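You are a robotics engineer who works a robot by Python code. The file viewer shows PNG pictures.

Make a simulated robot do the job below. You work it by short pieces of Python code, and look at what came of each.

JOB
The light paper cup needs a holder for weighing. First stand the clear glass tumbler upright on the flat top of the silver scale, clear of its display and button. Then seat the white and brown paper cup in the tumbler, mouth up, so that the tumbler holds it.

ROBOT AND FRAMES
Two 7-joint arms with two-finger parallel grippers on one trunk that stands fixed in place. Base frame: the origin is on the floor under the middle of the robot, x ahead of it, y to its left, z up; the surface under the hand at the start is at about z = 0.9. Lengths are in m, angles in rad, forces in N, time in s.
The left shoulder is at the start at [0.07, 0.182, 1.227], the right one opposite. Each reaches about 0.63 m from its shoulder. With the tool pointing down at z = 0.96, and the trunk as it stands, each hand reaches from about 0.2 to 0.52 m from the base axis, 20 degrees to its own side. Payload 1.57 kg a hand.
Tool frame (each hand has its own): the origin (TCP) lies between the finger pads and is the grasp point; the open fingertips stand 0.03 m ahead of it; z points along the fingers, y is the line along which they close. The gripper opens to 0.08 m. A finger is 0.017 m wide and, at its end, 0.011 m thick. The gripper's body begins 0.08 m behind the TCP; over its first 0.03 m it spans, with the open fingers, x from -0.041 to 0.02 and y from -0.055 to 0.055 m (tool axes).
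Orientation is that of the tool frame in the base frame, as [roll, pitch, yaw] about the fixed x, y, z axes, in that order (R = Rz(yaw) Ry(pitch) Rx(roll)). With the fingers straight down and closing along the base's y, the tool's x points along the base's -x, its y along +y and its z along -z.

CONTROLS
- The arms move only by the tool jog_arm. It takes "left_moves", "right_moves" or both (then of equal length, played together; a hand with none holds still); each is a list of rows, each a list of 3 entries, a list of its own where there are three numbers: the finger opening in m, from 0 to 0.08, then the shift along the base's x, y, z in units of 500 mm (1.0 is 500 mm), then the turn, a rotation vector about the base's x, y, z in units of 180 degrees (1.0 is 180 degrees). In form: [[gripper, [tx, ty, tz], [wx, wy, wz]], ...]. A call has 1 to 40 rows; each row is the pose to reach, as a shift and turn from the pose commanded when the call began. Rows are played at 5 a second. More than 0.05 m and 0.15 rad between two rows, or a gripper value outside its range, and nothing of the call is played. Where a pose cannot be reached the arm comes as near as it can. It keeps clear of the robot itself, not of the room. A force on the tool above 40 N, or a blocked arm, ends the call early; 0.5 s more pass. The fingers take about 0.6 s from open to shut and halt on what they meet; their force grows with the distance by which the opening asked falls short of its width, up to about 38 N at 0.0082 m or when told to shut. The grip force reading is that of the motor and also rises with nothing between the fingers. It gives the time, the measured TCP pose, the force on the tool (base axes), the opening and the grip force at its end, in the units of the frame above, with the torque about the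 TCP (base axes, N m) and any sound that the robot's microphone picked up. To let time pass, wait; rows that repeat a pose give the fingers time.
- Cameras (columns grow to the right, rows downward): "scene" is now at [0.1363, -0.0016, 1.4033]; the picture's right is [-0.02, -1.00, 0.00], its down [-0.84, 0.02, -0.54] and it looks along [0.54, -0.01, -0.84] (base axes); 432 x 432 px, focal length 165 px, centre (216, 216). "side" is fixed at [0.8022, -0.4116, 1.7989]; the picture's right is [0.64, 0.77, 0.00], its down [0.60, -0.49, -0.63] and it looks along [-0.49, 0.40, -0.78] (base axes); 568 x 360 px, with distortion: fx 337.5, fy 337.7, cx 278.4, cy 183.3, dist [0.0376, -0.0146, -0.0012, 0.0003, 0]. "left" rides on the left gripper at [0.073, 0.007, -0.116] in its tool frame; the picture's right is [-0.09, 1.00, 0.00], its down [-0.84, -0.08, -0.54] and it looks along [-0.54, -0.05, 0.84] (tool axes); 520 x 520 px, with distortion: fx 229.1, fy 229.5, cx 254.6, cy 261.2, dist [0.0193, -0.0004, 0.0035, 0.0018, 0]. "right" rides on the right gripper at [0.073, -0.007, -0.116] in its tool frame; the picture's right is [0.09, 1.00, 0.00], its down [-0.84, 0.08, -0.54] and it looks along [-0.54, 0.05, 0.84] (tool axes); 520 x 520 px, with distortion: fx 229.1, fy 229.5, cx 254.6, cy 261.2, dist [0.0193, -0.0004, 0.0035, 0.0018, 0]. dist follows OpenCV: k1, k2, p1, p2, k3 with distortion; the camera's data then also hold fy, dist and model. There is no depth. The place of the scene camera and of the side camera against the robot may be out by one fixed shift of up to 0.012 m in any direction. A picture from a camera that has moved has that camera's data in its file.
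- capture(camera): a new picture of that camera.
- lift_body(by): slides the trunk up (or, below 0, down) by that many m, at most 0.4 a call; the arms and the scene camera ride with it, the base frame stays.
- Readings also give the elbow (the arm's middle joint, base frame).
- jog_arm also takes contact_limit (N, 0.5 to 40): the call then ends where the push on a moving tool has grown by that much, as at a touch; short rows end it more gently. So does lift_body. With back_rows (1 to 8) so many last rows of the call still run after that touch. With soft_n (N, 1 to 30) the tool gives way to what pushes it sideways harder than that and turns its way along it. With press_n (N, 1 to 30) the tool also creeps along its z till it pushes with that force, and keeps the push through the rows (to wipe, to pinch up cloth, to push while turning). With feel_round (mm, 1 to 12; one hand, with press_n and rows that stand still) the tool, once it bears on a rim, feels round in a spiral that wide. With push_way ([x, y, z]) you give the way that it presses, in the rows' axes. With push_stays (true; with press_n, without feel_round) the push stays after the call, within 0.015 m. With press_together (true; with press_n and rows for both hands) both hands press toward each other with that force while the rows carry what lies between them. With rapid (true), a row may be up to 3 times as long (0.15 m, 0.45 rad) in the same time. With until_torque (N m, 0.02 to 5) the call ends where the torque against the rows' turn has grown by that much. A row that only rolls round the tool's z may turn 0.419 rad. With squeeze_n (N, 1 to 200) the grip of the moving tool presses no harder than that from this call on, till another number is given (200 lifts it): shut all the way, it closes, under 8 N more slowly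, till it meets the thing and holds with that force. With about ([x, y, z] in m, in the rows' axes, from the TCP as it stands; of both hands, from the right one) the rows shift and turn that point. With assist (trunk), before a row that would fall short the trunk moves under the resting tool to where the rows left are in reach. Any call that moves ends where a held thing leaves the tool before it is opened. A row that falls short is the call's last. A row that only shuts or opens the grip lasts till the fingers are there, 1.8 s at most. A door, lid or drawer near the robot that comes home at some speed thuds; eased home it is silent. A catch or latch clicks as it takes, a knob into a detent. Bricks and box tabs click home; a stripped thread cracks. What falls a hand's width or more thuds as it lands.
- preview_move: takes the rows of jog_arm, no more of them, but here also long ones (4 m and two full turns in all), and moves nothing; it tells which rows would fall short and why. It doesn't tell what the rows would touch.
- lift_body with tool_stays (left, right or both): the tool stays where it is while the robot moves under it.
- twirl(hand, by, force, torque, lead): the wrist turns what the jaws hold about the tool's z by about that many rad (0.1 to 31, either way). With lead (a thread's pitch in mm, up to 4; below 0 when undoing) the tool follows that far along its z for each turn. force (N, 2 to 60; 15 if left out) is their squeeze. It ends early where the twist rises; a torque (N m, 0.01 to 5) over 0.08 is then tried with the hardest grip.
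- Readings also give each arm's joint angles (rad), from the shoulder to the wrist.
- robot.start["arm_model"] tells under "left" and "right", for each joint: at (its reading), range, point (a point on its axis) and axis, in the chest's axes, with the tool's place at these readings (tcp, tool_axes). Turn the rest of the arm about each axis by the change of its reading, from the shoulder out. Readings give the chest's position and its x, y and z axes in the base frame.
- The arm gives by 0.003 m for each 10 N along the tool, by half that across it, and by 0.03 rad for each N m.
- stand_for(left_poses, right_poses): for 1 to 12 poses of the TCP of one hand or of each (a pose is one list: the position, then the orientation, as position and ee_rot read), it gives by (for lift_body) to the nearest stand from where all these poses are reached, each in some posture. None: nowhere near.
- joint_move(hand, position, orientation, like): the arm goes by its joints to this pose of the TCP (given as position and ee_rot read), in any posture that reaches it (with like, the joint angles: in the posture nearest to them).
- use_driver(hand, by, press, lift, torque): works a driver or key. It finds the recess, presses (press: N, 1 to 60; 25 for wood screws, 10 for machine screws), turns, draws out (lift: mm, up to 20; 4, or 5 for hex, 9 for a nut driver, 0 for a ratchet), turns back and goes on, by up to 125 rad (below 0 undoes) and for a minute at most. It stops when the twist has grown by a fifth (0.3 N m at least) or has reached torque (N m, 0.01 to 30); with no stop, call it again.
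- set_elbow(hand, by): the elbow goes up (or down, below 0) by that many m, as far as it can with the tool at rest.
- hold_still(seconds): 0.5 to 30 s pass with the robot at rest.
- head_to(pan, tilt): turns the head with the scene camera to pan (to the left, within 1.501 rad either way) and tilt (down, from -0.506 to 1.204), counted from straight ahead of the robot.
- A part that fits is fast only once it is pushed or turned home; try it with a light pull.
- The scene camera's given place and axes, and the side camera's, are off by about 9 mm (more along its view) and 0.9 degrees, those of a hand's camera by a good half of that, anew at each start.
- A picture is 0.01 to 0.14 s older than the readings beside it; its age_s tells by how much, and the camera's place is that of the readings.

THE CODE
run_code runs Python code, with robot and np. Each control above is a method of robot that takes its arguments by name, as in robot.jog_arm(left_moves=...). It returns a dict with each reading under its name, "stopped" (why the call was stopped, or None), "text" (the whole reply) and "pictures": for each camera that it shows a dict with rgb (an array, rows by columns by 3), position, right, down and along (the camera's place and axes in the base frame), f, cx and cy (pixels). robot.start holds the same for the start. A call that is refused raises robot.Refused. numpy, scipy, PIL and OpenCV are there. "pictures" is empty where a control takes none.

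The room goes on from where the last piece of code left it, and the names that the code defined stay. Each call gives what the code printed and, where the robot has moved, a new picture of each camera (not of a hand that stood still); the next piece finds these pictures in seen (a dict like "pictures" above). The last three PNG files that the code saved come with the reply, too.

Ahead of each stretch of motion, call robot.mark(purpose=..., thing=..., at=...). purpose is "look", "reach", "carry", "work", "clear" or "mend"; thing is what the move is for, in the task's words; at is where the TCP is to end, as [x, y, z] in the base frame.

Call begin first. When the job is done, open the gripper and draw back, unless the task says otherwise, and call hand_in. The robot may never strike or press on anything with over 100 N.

Request:
begin()

```text
The code runs in /workdir/runs/start0.
time_s: 0.0
left_position: [0.3464, 0.1574, 1.1832]
left_ee_rot: [-3.142, -0.001, -3.141]
left_contact_force: [-0.3, -0.3, 0.5]
left_wrist_torque: [-0.01, 0.04, 0.03]
left_width: 0.08
left_grasp_force: 0.0
left_joint angles: [2.026, 0.693, -1.436, 1.63, -1.173, 1.957, -2.1]
left_elbow: [0.2321, 0.3039, 1.3091]
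right_position: [0.3056, -0.1256, 1.2384]
right_ee_rot: [3.141, -0.002, 3.141]
right_contact_force: [0.3, -0.5, 0.0]
right_wrist_torque: [0.01, 0.0, 0.01]
right_width: 0.0799
right_grasp_force: 0.1
right_joint angles: [2.36, 0.583, -1.604, 1.592, 2.265, -1.932, 1.129]
right_elbow: [0.2079, -0.282, 1.3648]
trunk travel left (down, up): [-0.864, 0.076]
chest position: [0.003, 0.0004, 1.2262]
chest axes: [[1.0, 0.0004, -0.0025], [-0.0004, 1.0, -0.0002], [0.0025, 0.0002, 1.0]]
head pan, tilt: [-0.023, 1.004]
at 0 s; pictures: scene, right, left, side
```

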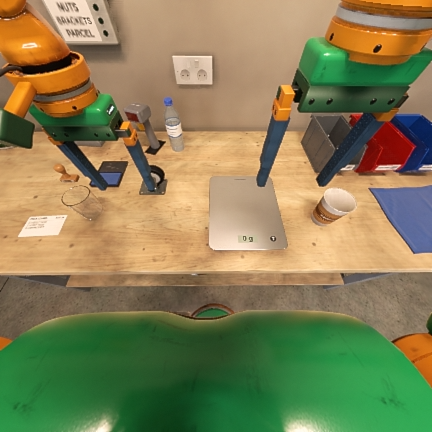

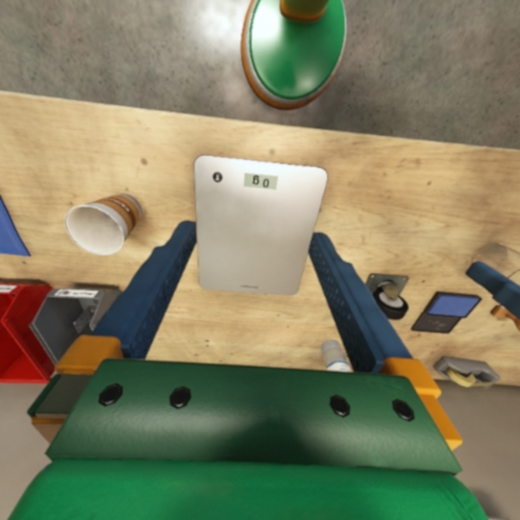

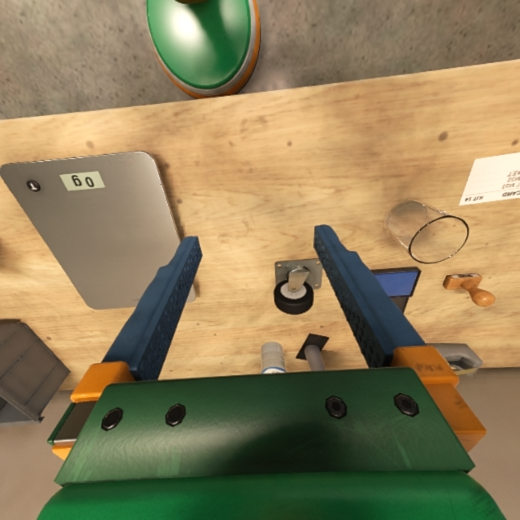

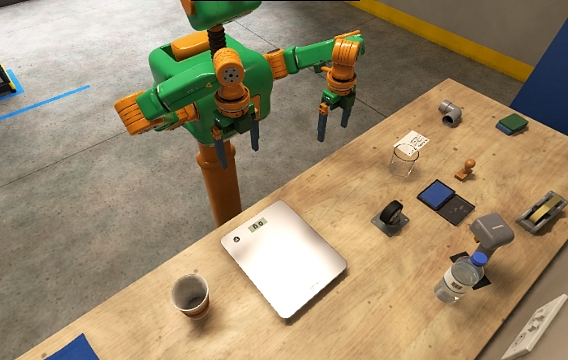

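```python
from PIL import Image
import cv2
S=robot.start
print(S.keys())
P=S['pictures']
for k,v in P.items():
    print(k,{a:(b if a!='rgb' else b.shape) for a,b in v.items()})
def crop(p,x0,y0,x1,y1,s,name):
    im=Image.fromarray(p['rgb']).crop((x0,y0,x1,y1)).resize(((x1-x0)*s,(y1-y0)*s),Image.BICUBIC)
    im.save(name)
crop(P['left'],370,180,490,280,8,'a.png')
crop(P['side'],370,120,450,200,10,'b.png')
crop(P['scene'],45,165,125,245,10,'c.png')
print(S['arm_model'])
```

```text
dict_keys(['stopped', 'text', 'time_s', 'left_position', 'left_ee_rot', 'left_contact_force', 'left_wrist_torque', 'left_width', 'left_grasp_force', 'left_joint angles', 'left_elbow', 'right_position', 'right_ee_rot', 'right_contact_force', 'right_wrist_torque', 'right_width', 'right_grasp_force', 'right_joint angles', 'right_elbow', 'trunk travel left (down, up)', 'chest position', 'chest axes', 'head pan, tilt', 'pictures', 'arm_model'])
scene {'position': array([ 0.1363, -0.0016,  1.4033]), 'right': array([-2.290e-02, -9.997e-01,  2.000e-04]), 'down': array([-0.8443,  0.0193, -0.5355]), 'along': array([ 0.5354, -0.0125, -0.8445]), 'f': 164.7, 'cx': 216.0, 'cy': 216.0, 'age_s': 0.034, 'rgb': (432, 432, 3)}
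right {'position': array([ 0.2319, -0.1316,  1.3559]), 'right': array([-9.360e-02,  9.956e-01, -3.000e-04]), 'down': array([0.8374, 0.0789, 0.5407]), 'along': array([ 0.5384,  0.0504, -0.8412]), 'f': 229.1, 'cx': 254.6, 'cy': 261.2, 'fy': 229.5, 'dist': array([ 0.0193, -0.0004,  0.0035,  0.0018,  0.    ]), 'model': 'radial', 'age_s': 0.046, 'rgb': (520, 520, 3)}
left {'position': array([0.274 , 0.1646, 1.2986]), 'right': array([ 9.160e-02,  9.958e-01, -5.000e-04]), 'down': array([ 0.8363, -0.0766,  0.5429]), 'along': array([ 0.5406, -0.0502, -0.8398]), 'f': 229.1, 'cx': 254.6, 'cy': 261.2, 'fy': 229.5, 'dist': array([ 0.0193, -0.0004,  0.0035,  0.0018,  0.    ]), 'model': 'radial', 'age_s': 0.039, 'rgb': (520, 520, 3)}
side {'position': array([ 0.8022, -0.4116,  1.7989]), 'right': array([0.6371, 0.7708, 0.    ]), 'down': array([ 0.5973, -0.4937, -0.632 ]), 'along': array([-0.4871,  0.4027, -0.775 ]), 'f': 337.5, 'cx': 278.4, 'cy': 183.3, 'fy': 337.7, 'dist': array([ 0.0376, -0.0146, -0.0012,  0.0003,  0.    ]), 'model': 'radial', 'age_s': 0.051, 'rgb': (360, 568, 3)}
{'left': {'at': [2.02563, 0.69202, -1.4371, 1.63084, -1.17199, 1.95582, -2.09893], 'range': [[-1.15192, 2.96706], [-0.40143, 2.56563], [-2.56563, 2.56563], [0.03491, 2.51327], [-2.86234, 2.86234], [-2.00713, 2.00713], [-3.00197, 3.00197]], 'point': [[0.0669, 0.1296, 0.0], [0.0669, 0.1818, 0.0], [0.1122, 0.2236, 0.0223], [0.2292, 0.3041, 0.0832], [0.2754, 0.2657, 0.1157], [0.3393, 0.156, 0.1675], [0.3395, 0.1561, 0.1125]], 'axis': [[0.0, -1.0, -0.0002], [-0.4416, -0.0001, 0.8972], [-0.6908, -0.6381, -0.3401], [0.5139, -0.1025, -0.8517], [-0.4662, 0.8001, -0.3775], [0.8631, 0.5049, 0.0042], [-0.0046, -0.0003, 1.0]], 'slides': [False, False, False, False, False, False, False], 'tcp': [0.3402, 0.1561, -0.0425],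 'tool_axes': [[-1.0, -0.0012, -0.0046], [-0.0012, 1.0, 0.0003], [0.0046, 0.0003, -1.0]]}, 'right': {'at': [2.35934, 0.58224, -1.60413, 1.59244, 2.26579, -1.93138, 1.1301], 'range': [[-1.15192, 2.96706], [-0.40143, 2.56563], [-2.56563, 2.56563], [0.03491, 2.51327], [-2.86234, 2.86234], [-2.00713, 2.00713], [-3.00197, 3.00197]], 'point': [[0.0669, -0.13, 0.0], [0.0669, -0.1822, -0.0001], [0.1054, -0.2183, 0.0389], [0.2043, -0.2837, 0.1379], [0.2433, -0.241, 0.1742], [0.2978, -0.125, 0.2228], [0.298, -0.1249, 0.1678]], 'axis': [[0.0, -1.0, -0.0002], [0.7111, 0.0001, -0.7031], [0.5872, -0.55, 0.5938], [-0.6978, 0.0278, 0.7158], [0.3974, 0.8464, 0.3546], [0.9046, -0.4263, 0.0037], [0.0041, 0.0002, -1.0]], 'slides': [False, False, False, False, False, False, False], 'tcp': [0.2987, -0.1249, 0.0128], 'tool_axes': [[-1.0, -0.0003, -0.0041], [-0.0003, 1.0, 0.0002], [0.0041, 0.0002, -1.0]]}}
at 0 s; pictures: a.png, b.png, c.png
```

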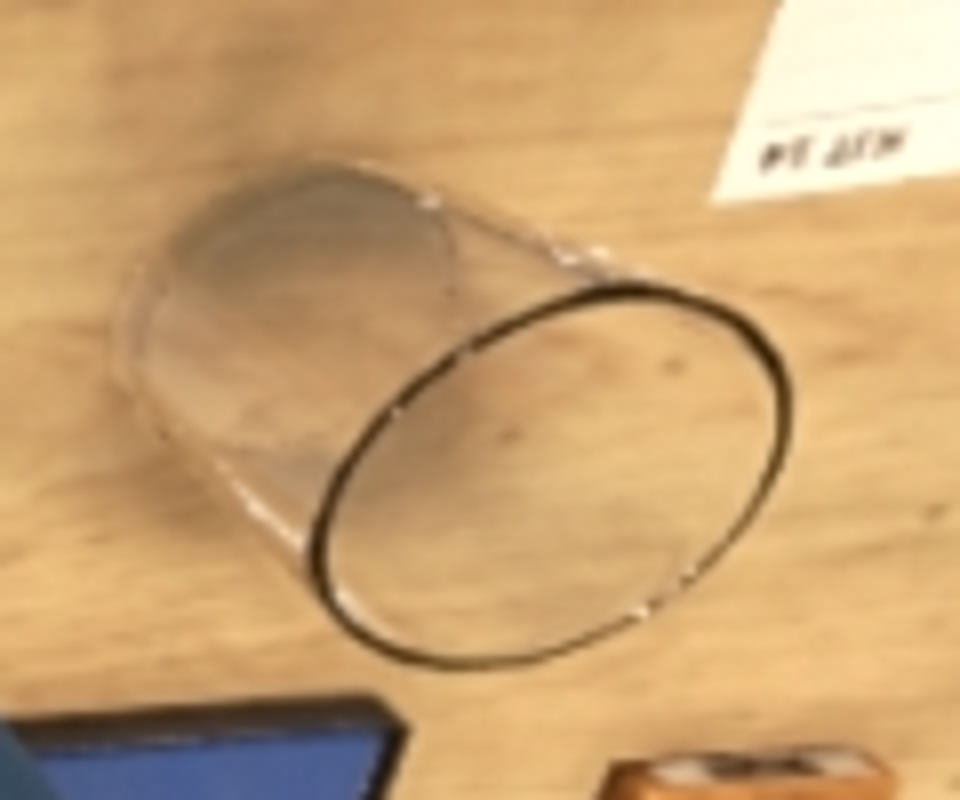

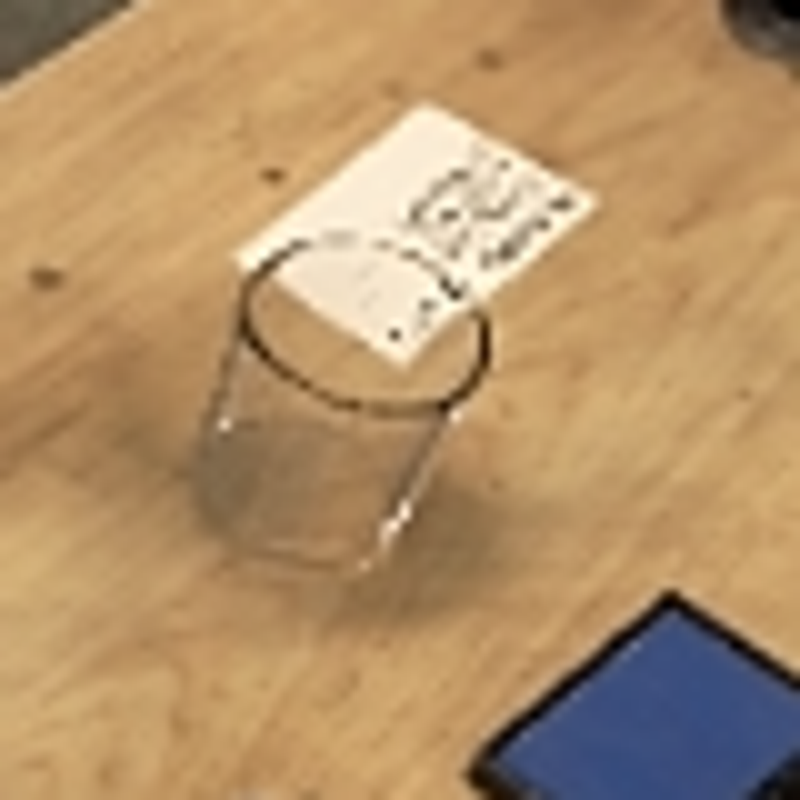

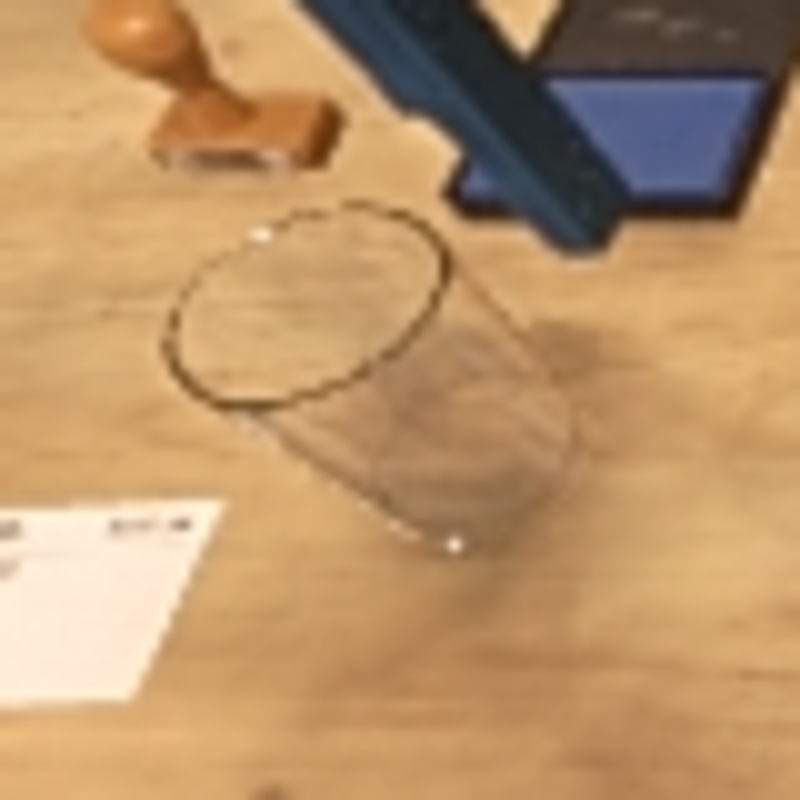

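```python
crop(P['right'],55,175,155,275,9,'a.png')
crop(P['side'],155,260,225,330,12,'b.png')
crop(P['scene'],300,175,370,235,12,'c.png')
```

```text
at 0 s; pictures: a.png, b.png, c.png
```

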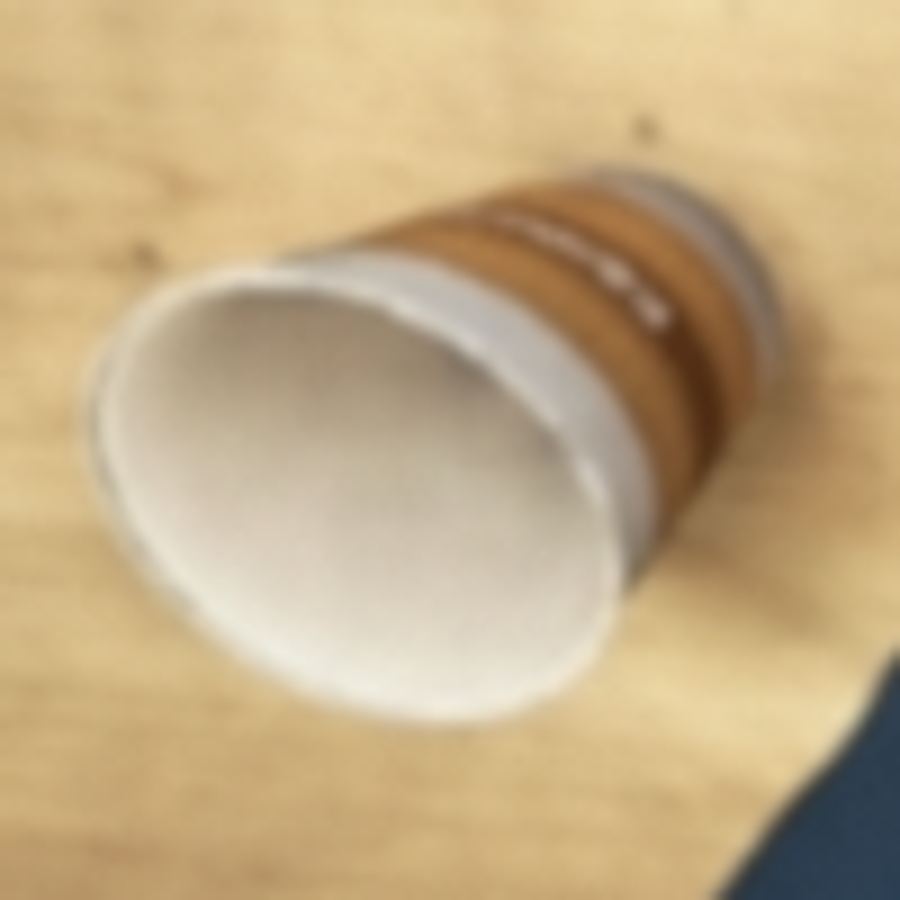

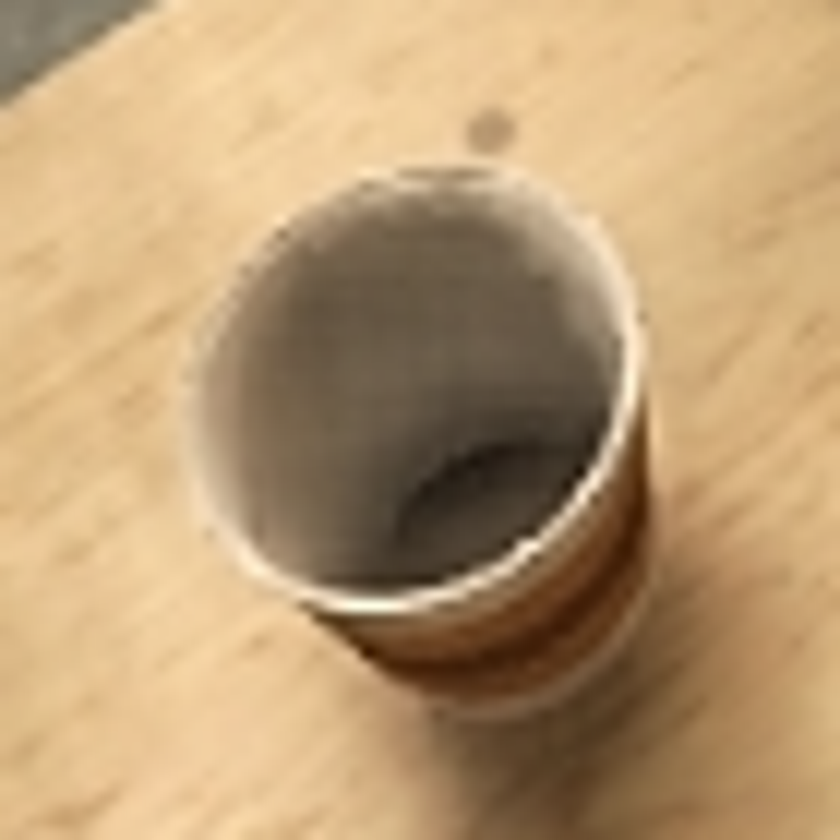

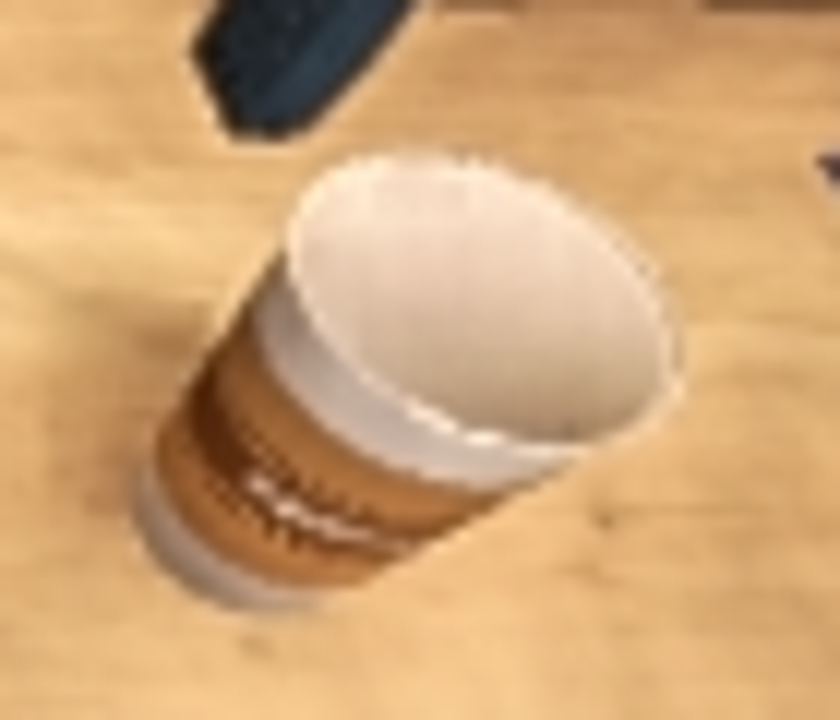

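```python
crop(P['right'],180,140,340,305,6,'a.png')
crop(P['side'],210,190,360,330,6,'b.png')
crop(P['scene'],195,165,300,260,9,'c.png')
```

```text
at 0 s; pictures: a.png, b.png, c.png
```

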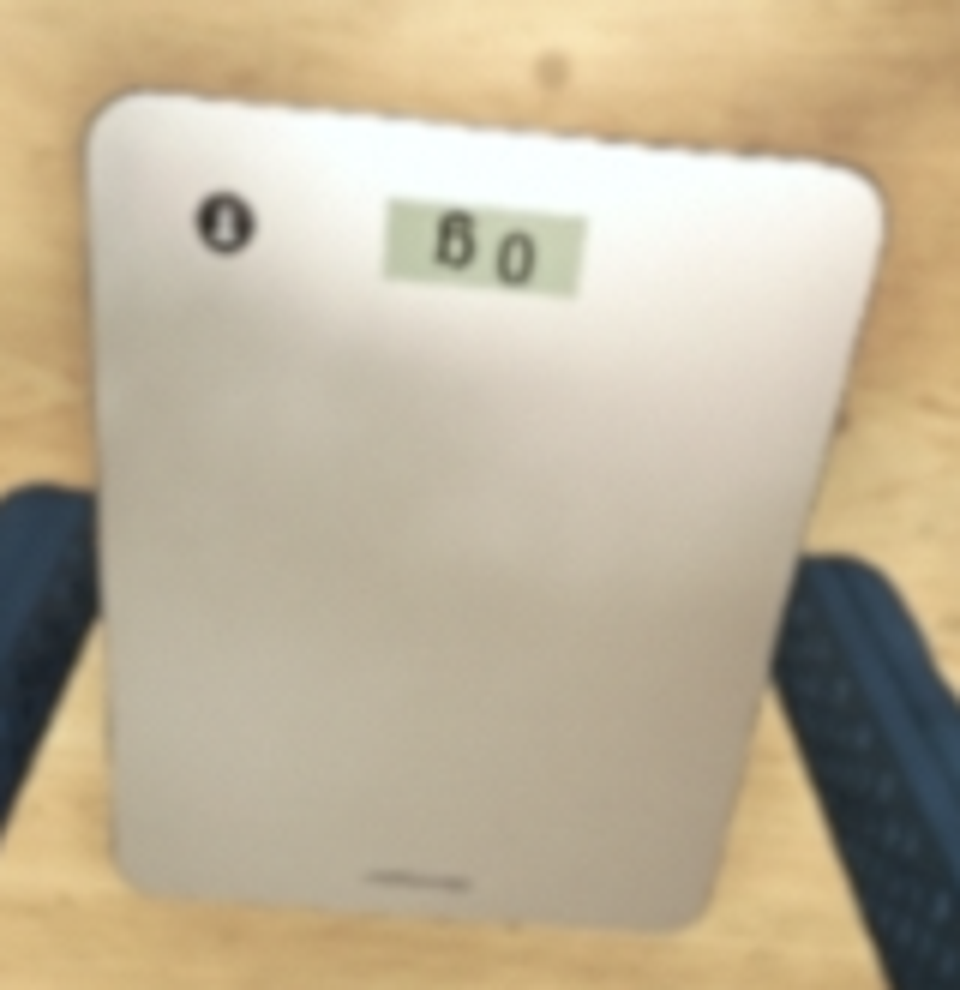

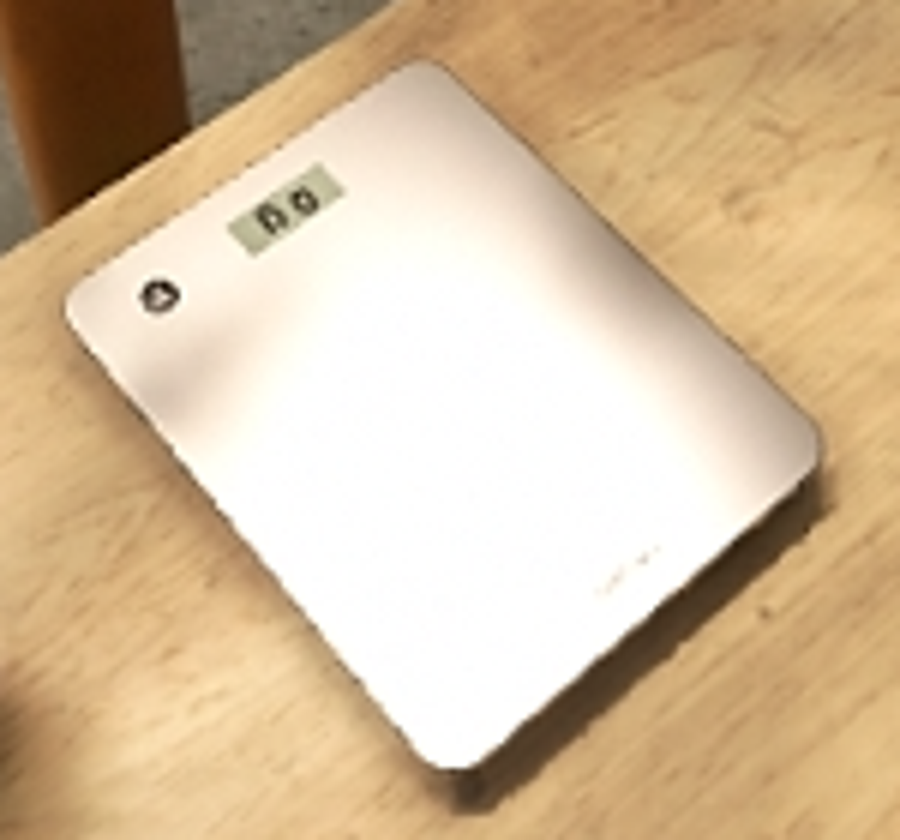

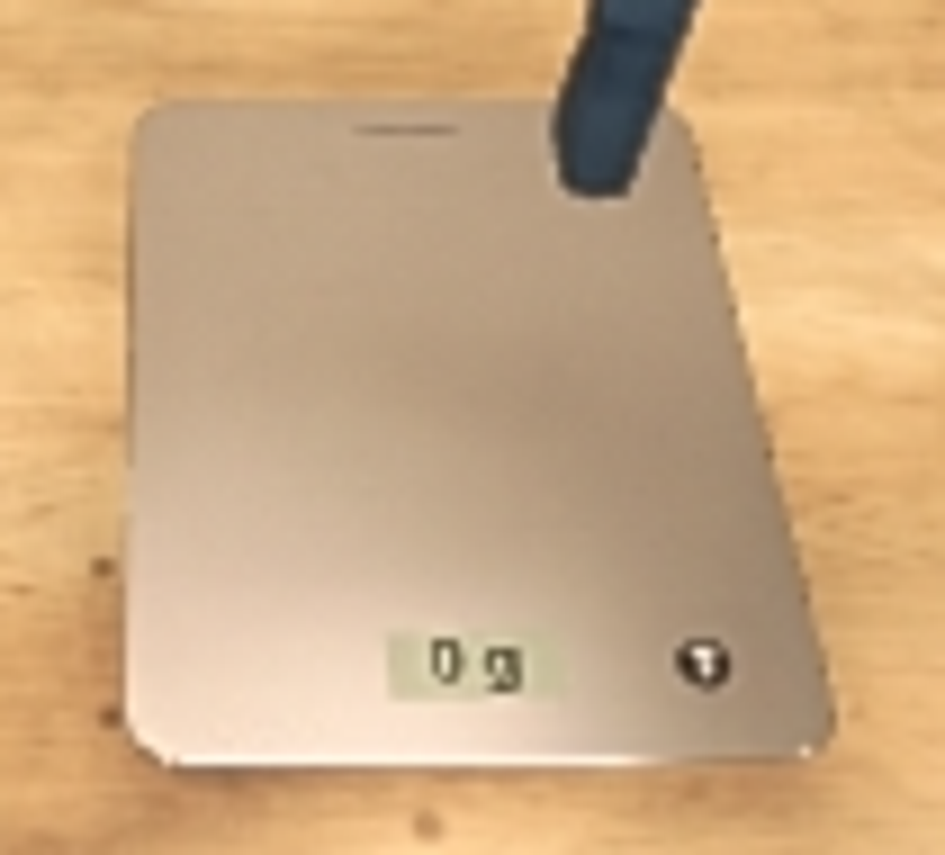

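```python
from scipy.spatial.transform import Rotation as Rot
from scipy.optimize import least_squares
def cam(p):
    R=np.array([p['right'],p['down'],p['along']],float).T
    U,_,Vt=np.linalg.svd(R); R=U@Vt
    return dict(R=R,t=np.array(p['position'],float),fx=p['f'],fy=p.get('fy',p['f']),cx=p['cx'],cy=p['cy'],dist=np.array(p.get('dist',np.zeros(5)),float))
def proj(c,X):
    X=np.atleast_2d(X); Y=(X-c['t'])@c['R']
    x=Y[:,0]/Y[:,2]; y=Y[:,1]/Y[:,2]; k1,k2,p1,p2,k3=c['dist']
    r2=x*x+y*y; d=1+k1*r2+k2*r2**2+k3*r2**3
    xd=x*d+2*p1*x*y+p2*(r2+2*x*x); yd=y*d+p1*(r2+2*y*y)+2*p2*x*y
    return np.c_[c['fx']*xd+c['cx'],c['fy']*yd+c['cy']]
def ray(c,uv):
    uv=np.atleast_2d(np.array(uv,float))
    K=np.array([[c['fx'],0,c['cx']],[0,c['fy'],c['cy']],[0,0,1]])
    n=cv2.undistortPoints(uv.reshape(-1,1,2),K,c['dist']).reshape(-1,2)
    d=np.c_[n,np.ones(len(n))]@c['R'].T
    return d/np.linalg.norm(d,axis=1,keepdims=True)
def onz(c,uv,z):
    d=ray(c,uv); s=(z-c['t'][2])/d[:,2]; return c['t']+d*s[:,None]
def tri(obs):
    A=np.zeros((3,3));b=np.zeros(3)
    for c,uv in obs:
        d=ray(c,uv)[0]; M=np.eye(3)-np.outer(d,d); A+=M; b+=M@c['t']
    X=np.linalg.solve(A,b)
    return X,[np.round(proj(c,X)[0]-uv,1) for c,uv in obs]
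C={k:cam(v) for k,v in P.items()}
def ortho(c,rgb,z,x0=0.2,x1=0.75,y0=-0.5,y1=0.7,res=0.001):
    xs=np.arange(x1,x0,-res); ys=np.arange(y1,y0,-res)
    Y,X=np.meshgrid(ys,xs)
    uv=proj(c,np.c_[X.ravel(),Y.ravel(),np.full(X.size,z)])-0.5
    return cv2.remap(rgb,uv[:,0].reshape(X.shape).astype(np.float32),uv[:,1].reshape(X.shape).astype(np.float32),cv2.INTER_CUBIC)
O={k:ortho(C[k],P[k]['rgb'],0.9) for k in C}
Image.fromarray(np.vstack([O['left'],O['right']])).save('a.png')
Image.fromarray(np.vstack([O['scene'],O['side']])).save('b.png')
btn=[(C['right'],np.array([180+226/6,140+223/6])),(C['side'],np.array([210+160/6,190+296/6])),(C['scene'],np.array([195+703/9,165+664/9])),(C['left'],np.array([33.5,185.5]))]
print(tri(btn))
```

```text
(array([ 0.33982422, -0.18747644,  0.93023346]), [array([0.6, 4.1]), array([ 0.1, -0.6]), array([1.3, 2.3]), array([1. , 0.9])])
at 0 s; pictures: a.png, b.png
```

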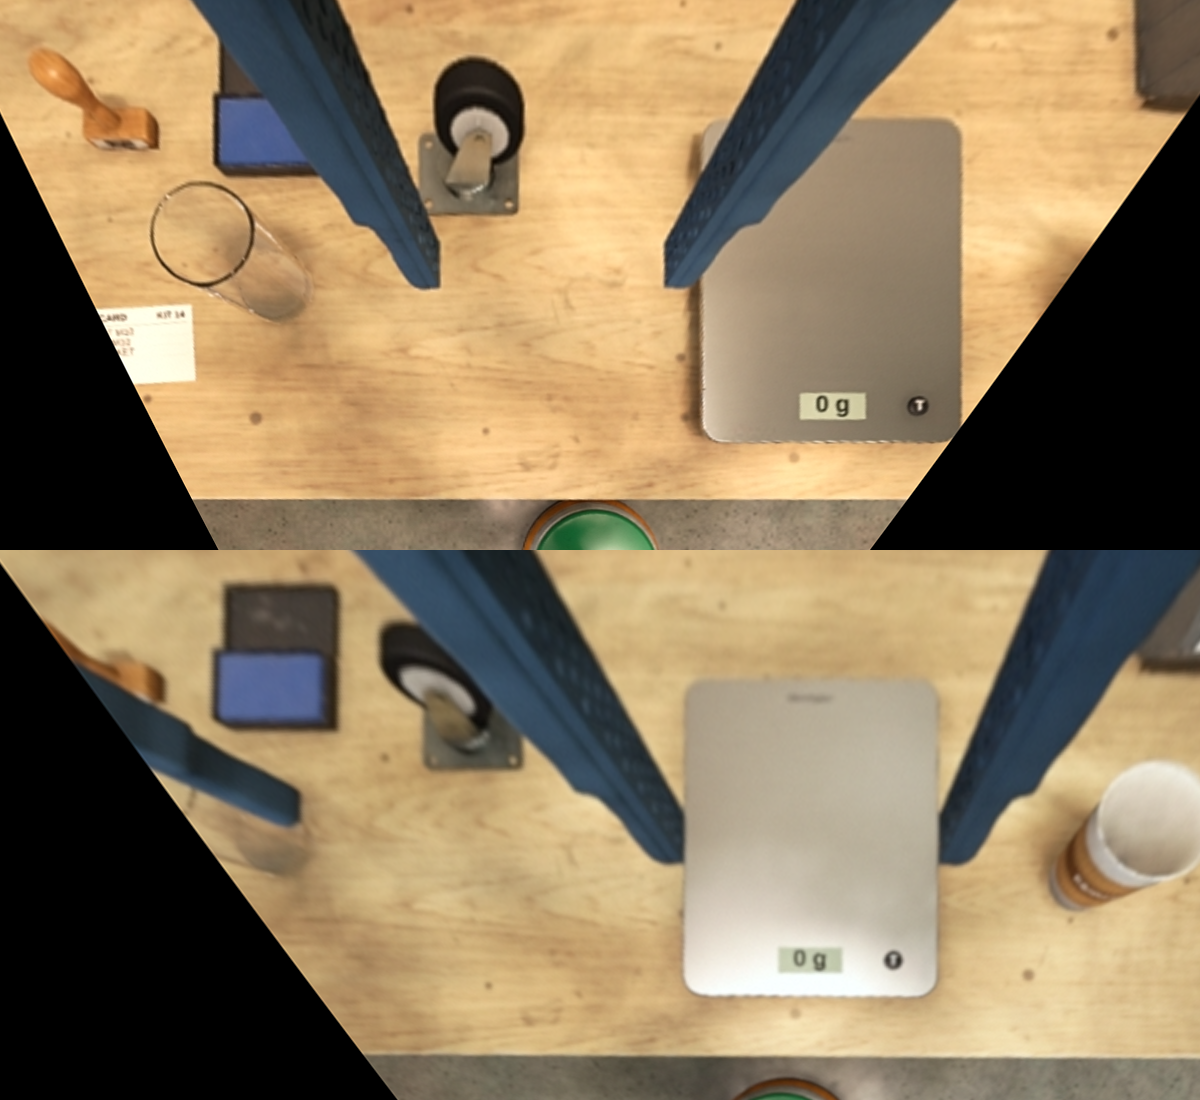

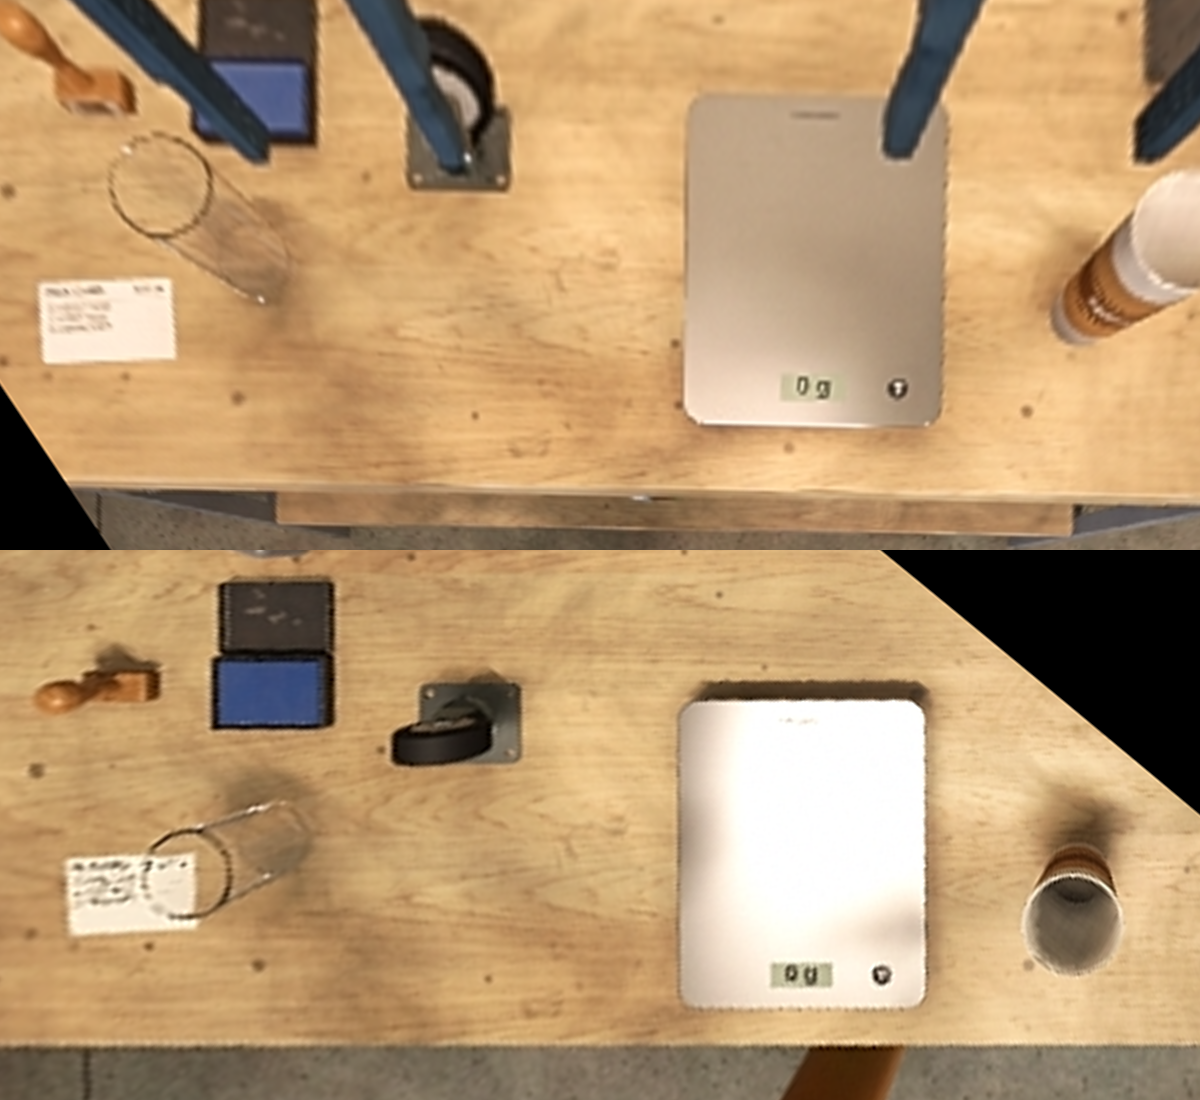

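```python
def o2pix(k,uv,refine=True):
    u,v=uv
    if refine:
        g=cv2.GaussianBlur(O[k].astype(float).mean(2),(0,0),1.5)
        for it in range(2):
            iu,iv=int(round(u)),int(round(v)); r=7
            w=g[iv-r:iv+r+1,iu-r:iu+r+1]; w=np.clip(np.median(w)-w,0,None); w=np.clip(w-0.4*w.max(),0,None)
            yy,xx=np.mgrid[-r:r+1,-r:r+1]
            u=iu+(w*xx).sum()/w.sum(); v=iv+(w*yy).sum()/w.sum()
    else:
        u-=0.5;v-=0.5
    X=np.array([0.75-v*0.001,0.7-u*0.001,0.9])
    return proj(C[k],X)[0]
knots=[dict(left=(255,418),scene=(238,398),side=(258,415)),
dict(left=(486,431),right=(489,436),scene=(475,415),side=(488,428)),
dict(left=(794,457),right=(795,464),scene=(789,448)),
dict(right=(1028,424),scene=(1027,411),side=(1028,416)),
dict(right=(385,208),scene=(366,177),side=(380,200)),
dict(left=(718,46),side=(720,45)),
dict(left=(147,399),scene=(125,377),side=(149,396)),
dict(scene=(9,190),side=(37,221)),
dict(left=(681,357),scene=(675,344)),
dict(right=(1070,369),scene=(1072,353))]
pts=[]
for kn in knots:
    pts.append(('table',{k:o2pix(k,v) for k,v in kn.items()}))
for kn in [dict(left=(191,305),scene=(172,279),side=(194,303)),dict(left=(195,380),scene=(176,358),side=(198,377))]:
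    pts.append(('table',{k:o2pix(k,v,False) for k,v in kn.items()}))
pts.append(('free',{k:o2pix(k,v,False) for k,v in dict(left=(510,205),right=(514,210),scene=(501,180),side=(512,203)).items()}))
for kn in [dict(left=(918,406),right=(893,410),scene=(898,388),side=(881,424.5)),
           dict(left=(832.5,406),right=(810.5,410),scene=(813,388),side=(801.5,425)),
           dict(right=(810,148),scene=(815,115),side=(801,171))]:
    pts.append(('scale',{k:o2pix(k,v,False) for k,v in kn.items()}))
names=['left','right','scene','side']
def adj(c,d):
    c2=dict(c); c2['t']=c['t']+c['R']@d[:3]; c2['R']=c['R']@Rot.from_rotvec(d[3:]).as_matrix(); return c2
X0=[tri([(C[k],uv) for k,uv in o.items()])[0] for _,o in pts]
def res(p,ret=False):
    D={k:p[6*i:6*i+6] for i,k in enumerate(names)}
    zt,zs=p[24:26]; X=p[26:].reshape(-1,3)
    r=[]
    for k in names:
        s=0.55 if k in('left','right') else 1
        r+=list(D[k][:3]/(0.006*s))+list(D[k][3:]/(0.010*s))
    for (ty,o),x in zip(pts,X):
        for k,uv in o.items(): r+=list((proj(adj(C[k],D[k]),x)[0]-uv)/0.4)
        if ty=='table': r.append((x[2]-zt)/0.0003)
        if ty=='scale': r.append((x[2]-zs)/0.0005)
    r.append((zt-0.9)/0.005)
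    if ret: return D,zt,zs,X
    return np.array(r)
sol=least_squares(res,np.r_[np.zeros(24),0.9,0.925,np.ravel(X0)])
D,zt,zs,X=res(sol.x,True)
np.set_printoptions(precision=4,suppress=True,linewidth=150)
print(D,zt,zs,X,sol.cost,np.round(sol.fun,1))
CA={k:adj(C[k],D[k]) for k in names}
```

```text
{'left': array([ 0.0029, -0.0017,  0.0001, -0.0013, -0.0095,  0.0012]), 'right': array([-0.0003,  0.0026, -0.0008, -0.0021,  0.0015,  0.0013]), 'scene': array([ 0.0104,  0.0043,  0.0049, -0.0165, -0.0061, -0.014 ]), 'side': array([ 0.0001, -0.0011,  0.0004,  0.0033, -0.0022,  0.0037])} 0.9017925472271511 0.9315727858166413 [[ 0.3327  0.441   0.9018]
 [ 0.318   0.2135  0.9018]
 [ 0.2911 -0.0936  0.9017]
 [ 0.3286 -0.3272  0.9018]
 [ 0.5463  0.3185  0.9018]
 [ 0.701  -0.0196  0.9018]
 [ 0.3458  0.5562  0.9017]
 [ 0.526   0.6642  0.9018]
 [ 0.389   0.0111  0.9019]
 [ 0.3901 -0.3717  0.9018]
 [ 0.4445  0.5046  0.9018]
 [ 0.3702  0.501   0.9018]
 [ 0.5435  0.1884  0.9019]
 [ 0.3361 -0.1883  0.9319]
 [ 0.3365 -0.1103  0.9313]
 [ 0.5821 -0.1101  0.9315]] 69.52635054955624 [ 0.9 -0.5  0.  -0.2 -1.7  0.2 -0.1  0.8 -0.2 -0.4  0.3  0.2  1.7  0.7  0.8 -1.6 -0.6 -1.4  0.  -0.2  0.1  0.3 -0.2  0.4  0.9 -0.8  1.9 -1.3  0.1
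  1.1  0.1 -0.8 -0.7 -0.2  0.2 -1.5 -0.6  0.9  0.3 -0.  -1.   0.2  0.3  0.4 -1.4  0.4 -0.3 -0.3  0.9 -0.   1.  -0.1 -0.6 -0.1  0.4 -0.2  0.3 -0.5
 -0.1  0.3 -0.   0.2 -0.1 -0.1  0.1  0.1 -2.1  1.6 -4.8  2.5 -0.4 -2.6 -0.1  0.3  0.   0.1 -0.4 -0.   2.2 -0.5  4.3  0.5  0.4  0.1 -1.8 -0.2 -3.4
 -0.1  0.9 -0.1  1.4  0.1 -0.3  0.9  0.1  1.1 -0.5  2.1 -1.1 -0.4  0.8  0.  -0.4  0.7  0.3 -0.6 -0.2  0.6  0.3  0.1  0.7  0.1 -0.8  0.2 -0.8  1.2
 -0.8  0.1  0.6 -1.1 -0.   0.4  0.5 -1.1  0.2  0.3  0.2 -0.5  0.   0.4  0.9  0.5  0.4 -0.4 -0.1  0.4]
at 0 s; pictures: none, as the robot has not moved
```

```python
def cp(x0,y0,s,L): return np.array(L,float)/s+[x0,y0]
rimT={'left':cp(370,180,8,[(620,290),(700,303),(760,345),(786,410),(765,490),(690,577),(600,635),(480,665),(390,655),(335,610),(318,555),(340,485),(400,408),(470,348),(540,310)]),
'side':cp(370,120,10,[(243,305),(262,262),(300,241),(440,270),(485,330),(482,375),(445,405),(390,411),(320,392),(265,350)]),
'scene':cp(45,165,10,[(168,345),(185,295),(260,236),(350,205),(410,215),(447,260),(425,318),(370,365),(300,398),(240,408),(190,390)])}
rimC={'right':cp(55,175,9,[(100,420),(130,335),(200,283),(280,277),(380,300),(480,360),(560,435),(615,530),(612,620),(560,685),(450,716),(330,690),(220,625),(135,530)]),
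'side':cp(155,260,12,[(440,175),(540,190),(605,250),(634,350),(605,460),(530,550),(440,595),(350,605),(260,565),(205,490),(193,400),(225,295),(320,205)]),
'scene':cp(300,175,12,[(293,240),(325,180),(400,155),(500,170),(600,225),(665,305),(676,380),(630,435),(560,450),(480,437),(400,400),(320,320)])}
def fitcirc(obs,cams,p0,z=None):
    def f(p):
        r=[]
        for k,uv in obs.items():
            Q=onz(cams[k],uv,p[2] if z is None else z)
            r+=list(np.hypot(Q[:,0]-p[0],Q[:,1]-p[1])-p[3])
        return np.array(r)
    s=least_squares(f,p0); return s.x,np.std(s.fun)
for cams in (CA,C):
    print(fitcirc(rimT,cams,[0.46,0.42,0.99,0.04]),fitcirc(rimC,cams,[0.42,-0.38,0.99,0.04]))
T,_=fitcirc(rimT,CA,[0.46,0.42,0.99,0.04]); Cu,_=fitcirc(rimC,CA,[0.42,-0.38,0.99,0.04])
for k in rimT: print(k,fitcirc({k:rimT[k]},CA,T,z=T[2]))
for k in rimC: print(k,fitcirc({k:rimC[k]},CA,Cu,z=Cu[2]))
baseT={'left':cp(370,180,8,[(320,155),(250,170),(180,220),(135,275),(115,335),(128,385)]),'side':cp(370,120,10,[(192,490),(215,535),(270,565),(330,575),(372,565)])}
baseC={'right':cp(55,175,9,[(590,168),(650,172),(720,212),(765,270),(782,340)]),'scene':cp(300,175,12,[(133,500),(150,555),(200,597),(260,612),(310,605)]),'side':cp(155,260,12,[(440,712),(500,718),(570,690),(630,630)])}
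for nm,b,c0 in(('T',baseT,T),('C',baseC,Cu)):
    for k in b:
        Q=onz(CA[k],b[k],zt); print(nm,k,np.hypot(Q[:,0]-c0[0],Q[:,1]-c0[1]))
print(onz(CA['right'],cp(180,140,6,[(88,200),(112,800),(300,905),(600,928),(740,800),(870,280),(750,155),(250,100)]),zs))
```

```text
(array([0.4596, 0.4187, 0.9934, 0.0388]), np.float64(0.0012843035850008471)) (array([ 0.4228, -0.3767,  1.0128,  0.0437]), np.float64(0.000963433055513909))
(array([0.4645, 0.4143, 1.0054, 0.04  ]), np.float64(0.00906438961893471)) (array([ 0.4266, -0.3775,  1.0131,  0.0444]), np.float64(0.005016090559393137))
left (array([0.4589, 0.4174, 0.9934, 0.0381]), np.float64(0.0006540890878536436))
side (array([0.4598, 0.42  , 0.9956, 0.0395]), np.float64(0.0010077791191158406))
scene (array([0.4602, 0.4195, 0.9934, 0.0392]), np.float64(0.0006759002791267535))
right (array([ 0.4216, -0.3763,  1.0128,  0.0434]), np.float64(0.0006049659486550016))
side (array([ 0.4233, -0.3764,  2.174 ,  0.0435]), np.float64(0.0005657196972941853))
scene (array([ 0.4235, -0.3776,  2.1739,  0.0441]), np.float64(0.000554037883775289))
T left [0.034  0.035  0.0342 0.0346 0.0349 0.034 ]
T side [0.0327 0.0308 0.0293 0.0322 0.0354]
C right [0.0312 0.0315 0.0306 0.0295 0.0291]
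C scene [0.0283 0.0286 0.0283 0.0274 0.0284]
C side [0.0311 0.0302 0.029  0.0292]
[[ 0.3328 -0.2286  0.9316]
 [ 0.5523 -0.2299  0.9316]
 [ 0.5978 -0.1565  0.9316]
 [ 0.5986 -0.0345  0.9316]
 [ 0.5302  0.0089  0.9316]
 [ 0.3344  0.0076  0.9316]
 [ 0.3025 -0.0364  0.9316]
 [ 0.3011 -0.1814  0.9316]]
at 0 s; pictures: none, as the robot has not moved
```

```python
from scipy.spatial.transform import Slerp
from scipy.interpolate import PchipInterpolator
def Rof(e): return Rot.from_euler('xyz',e)
cmd={h:[np.array(S[h+'_position'],float),Rof(S[h+'_ee_rot'])] for h in('left','right')}
wid={'left':0.08,'right':0.08}
def pinch(c,r,z,phi,tilt):
    phi=np.radians(phi);t=np.radians(tilt)
    u=np.array([np.cos(phi),np.sin(phi),0]);k=np.array([0,0,1.])
    zt_=-(k*np.cos(t)+u*np.sin(t)); yt=u*np.cos(t)-k*np.sin(t); xt=np.cross(yt,zt_)
    return np.array([c[0],c[1],z])+r*u,Rot.from_matrix(np.c_[xt,yt,zt_])
def row(h,p,R,w):
    return [float(w),[float(a) for a in (p-cmd[h][0])/0.5],[float(a) for a in (R*cmd[h][1].inv()).as_rotvec()/np.pi]]
up=np.array([0,0,1.])
for ph1,ph2,tg in((180,150,(0.43,-0.10)),(190,145,(0.44,-0.105)),(180,142,(0.45,-0.11))):
    g,Rg=pinch((0.459,0.418),0.038,0.986,ph1,3.5); q,Rq=pinch(tg,0.038,1.016,ph2,3.5)
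    r=robot.preview_move(left_moves=[row('left',g+0.07*up,Rg,0.04),row('left',g,Rg,0.04),row('left',g+0.1*up,Rg,0.04)])
    print(ph1,r['text'])
    print(robot.stand_for(left_poses=[list(p)+list(R.as_euler('xyz')) for p,R in((g,Rg),(q,Rq),(q+0.07*up,Rq))])['text'])
g,Rg=pinch((0.4225,-0.3765),0.042,1.005,120,6.7); q,Rq=pinch((0.43,-0.10),0.042,1.15,120,6.7)
print(robot.preview_move(right_moves=[row('right',p,Rg,0.04) for p in(g+0.07*up,g,g+0.15*up,q,q-0.09*up)])['text'])
```

```text
180 every row is in reach
by: None
190 every row is in reach
by: None
180 every row is in reach
by: None
every row is in reach
at 0 s; pictures: scene, side
```

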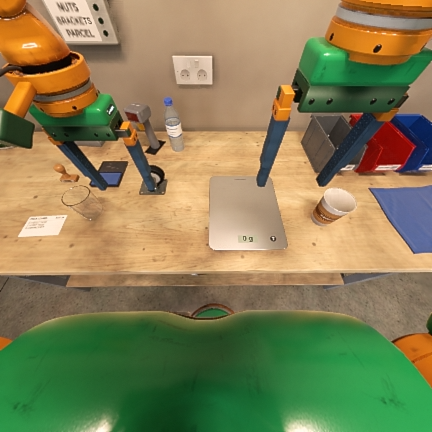

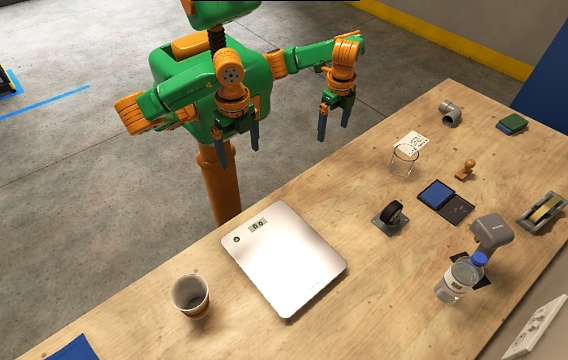

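```python
gc,Rgc=pinch((0.4225,-0.3765),0.042,1.005,120,6.7)
for ph1,ph2,tg in((180,150,(0.43,-0.10)),(180,142,(0.45,-0.11)),(180,142,(0.42,-0.08)),(180,142,(0.42,-0.06)),(180,110,(0.42,-0.08)),(180,90,(0.42,-0.06))):
    g,Rg=pinch((0.459,0.418),0.038,0.986,ph1,3.5); q,Rq=pinch(tg,0.038,1.016,ph2,3.5)
    L=[row('left',g+0.07*up,Rg,0.04),row('left',g,Rg,0.04),row('left',g+0.1*up,Rg,0.04),row('left',q+0.05*up,Rq,0.04),row('left',q,Rq,0.04)]
    r=robot.preview_move(left_moves=L,right_moves=[row('right',gc+0.07*up,Rgc,0.04)]*len(L))
    print(ph1,ph2,tg,r['text'])
```

```text
180 150 (0.43, -0.1) every row is in reach
180 142 (0.45, -0.11) left hand would fall short: row 4, 5 (row 4: joint 2 at its end (1 is at the shoulder); short by 0.018 m and 0.017 rad; no clear posture reaches the last pose from here; it does with the tool turned by [-0.157, -0.209, 0.0] rad about the base axes; with assist the robot looks for a place from which the rows are in reach)
180 142 (0.42, -0.08) every row is in reach
180 142 (0.42, -0.06) every row is in reach
180 110 (0.42, -0.08) every row is in reach
180 90 (0.42, -0.06) every row is in reach
at 0 s; pictures: scene, side
```

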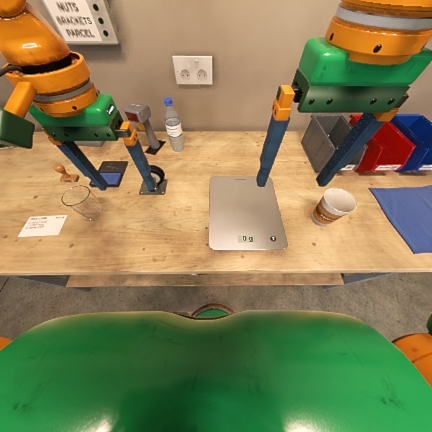

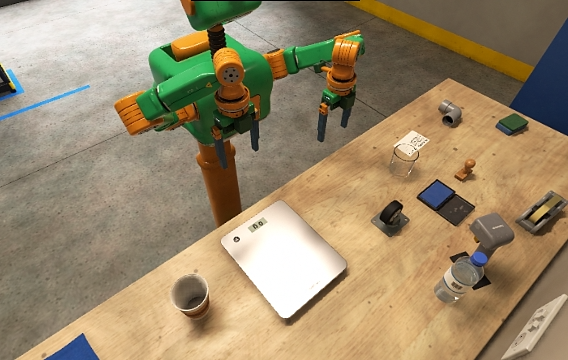

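```python
for ph1,ph2,tg in((180,140,(0.44,-0.10)),(180,140,(0.45,-0.09)),(180,140,(0.46,-0.08)),(180,125,(0.45,-0.10)),(180,125,(0.45,-0.09)),(180,125,(0.44,-0.11)),(180,135,(0.445,-0.09))):
    g,Rg=pinch((0.459,0.418),0.038,0.986,ph1,3.5); q,Rq=pinch(tg,0.038,1.016,ph2,3.5)
    L=[row('left',g+0.07*up,Rg,0.04),row('left',g,Rg,0.04),row('left',g+0.1*up,Rg,0.04),row('left',q+0.07*up,Rq,0.04),row('left',q,Rq,0.04)]
    r=robot.preview_move(left_moves=L,right_moves=[row('right',gc+0.07*up,Rgc,0.04)]*len(L))
    print(ph1,ph2,tg,r['text'][:150])
```

```text
180 140 (0.44, -0.1) every row is in reach
180 140 (0.45, -0.09) every row is in reach
180 140 (0.46, -0.08) every row is in reach
180 125 (0.45, -0.1) left hand would fall short: row 4, 5 (row 4: joint 2 at its end (1 is at the shoulder); short by 0.013 m and 0.017 rad; no clear posture reaches the l
180 125 (0.45, -0.09) every row is in reach
180 125 (0.44, -0.11) left hand would fall short: row 4, 5 (row 4: joint 2 at its end (1 is at the shoulder); short by 0.011 m and 0.017 rad; no clear posture reaches the l
180 135 (0.445, -0.09) every row is in reach
at 0 s; pictures: scene, side
```

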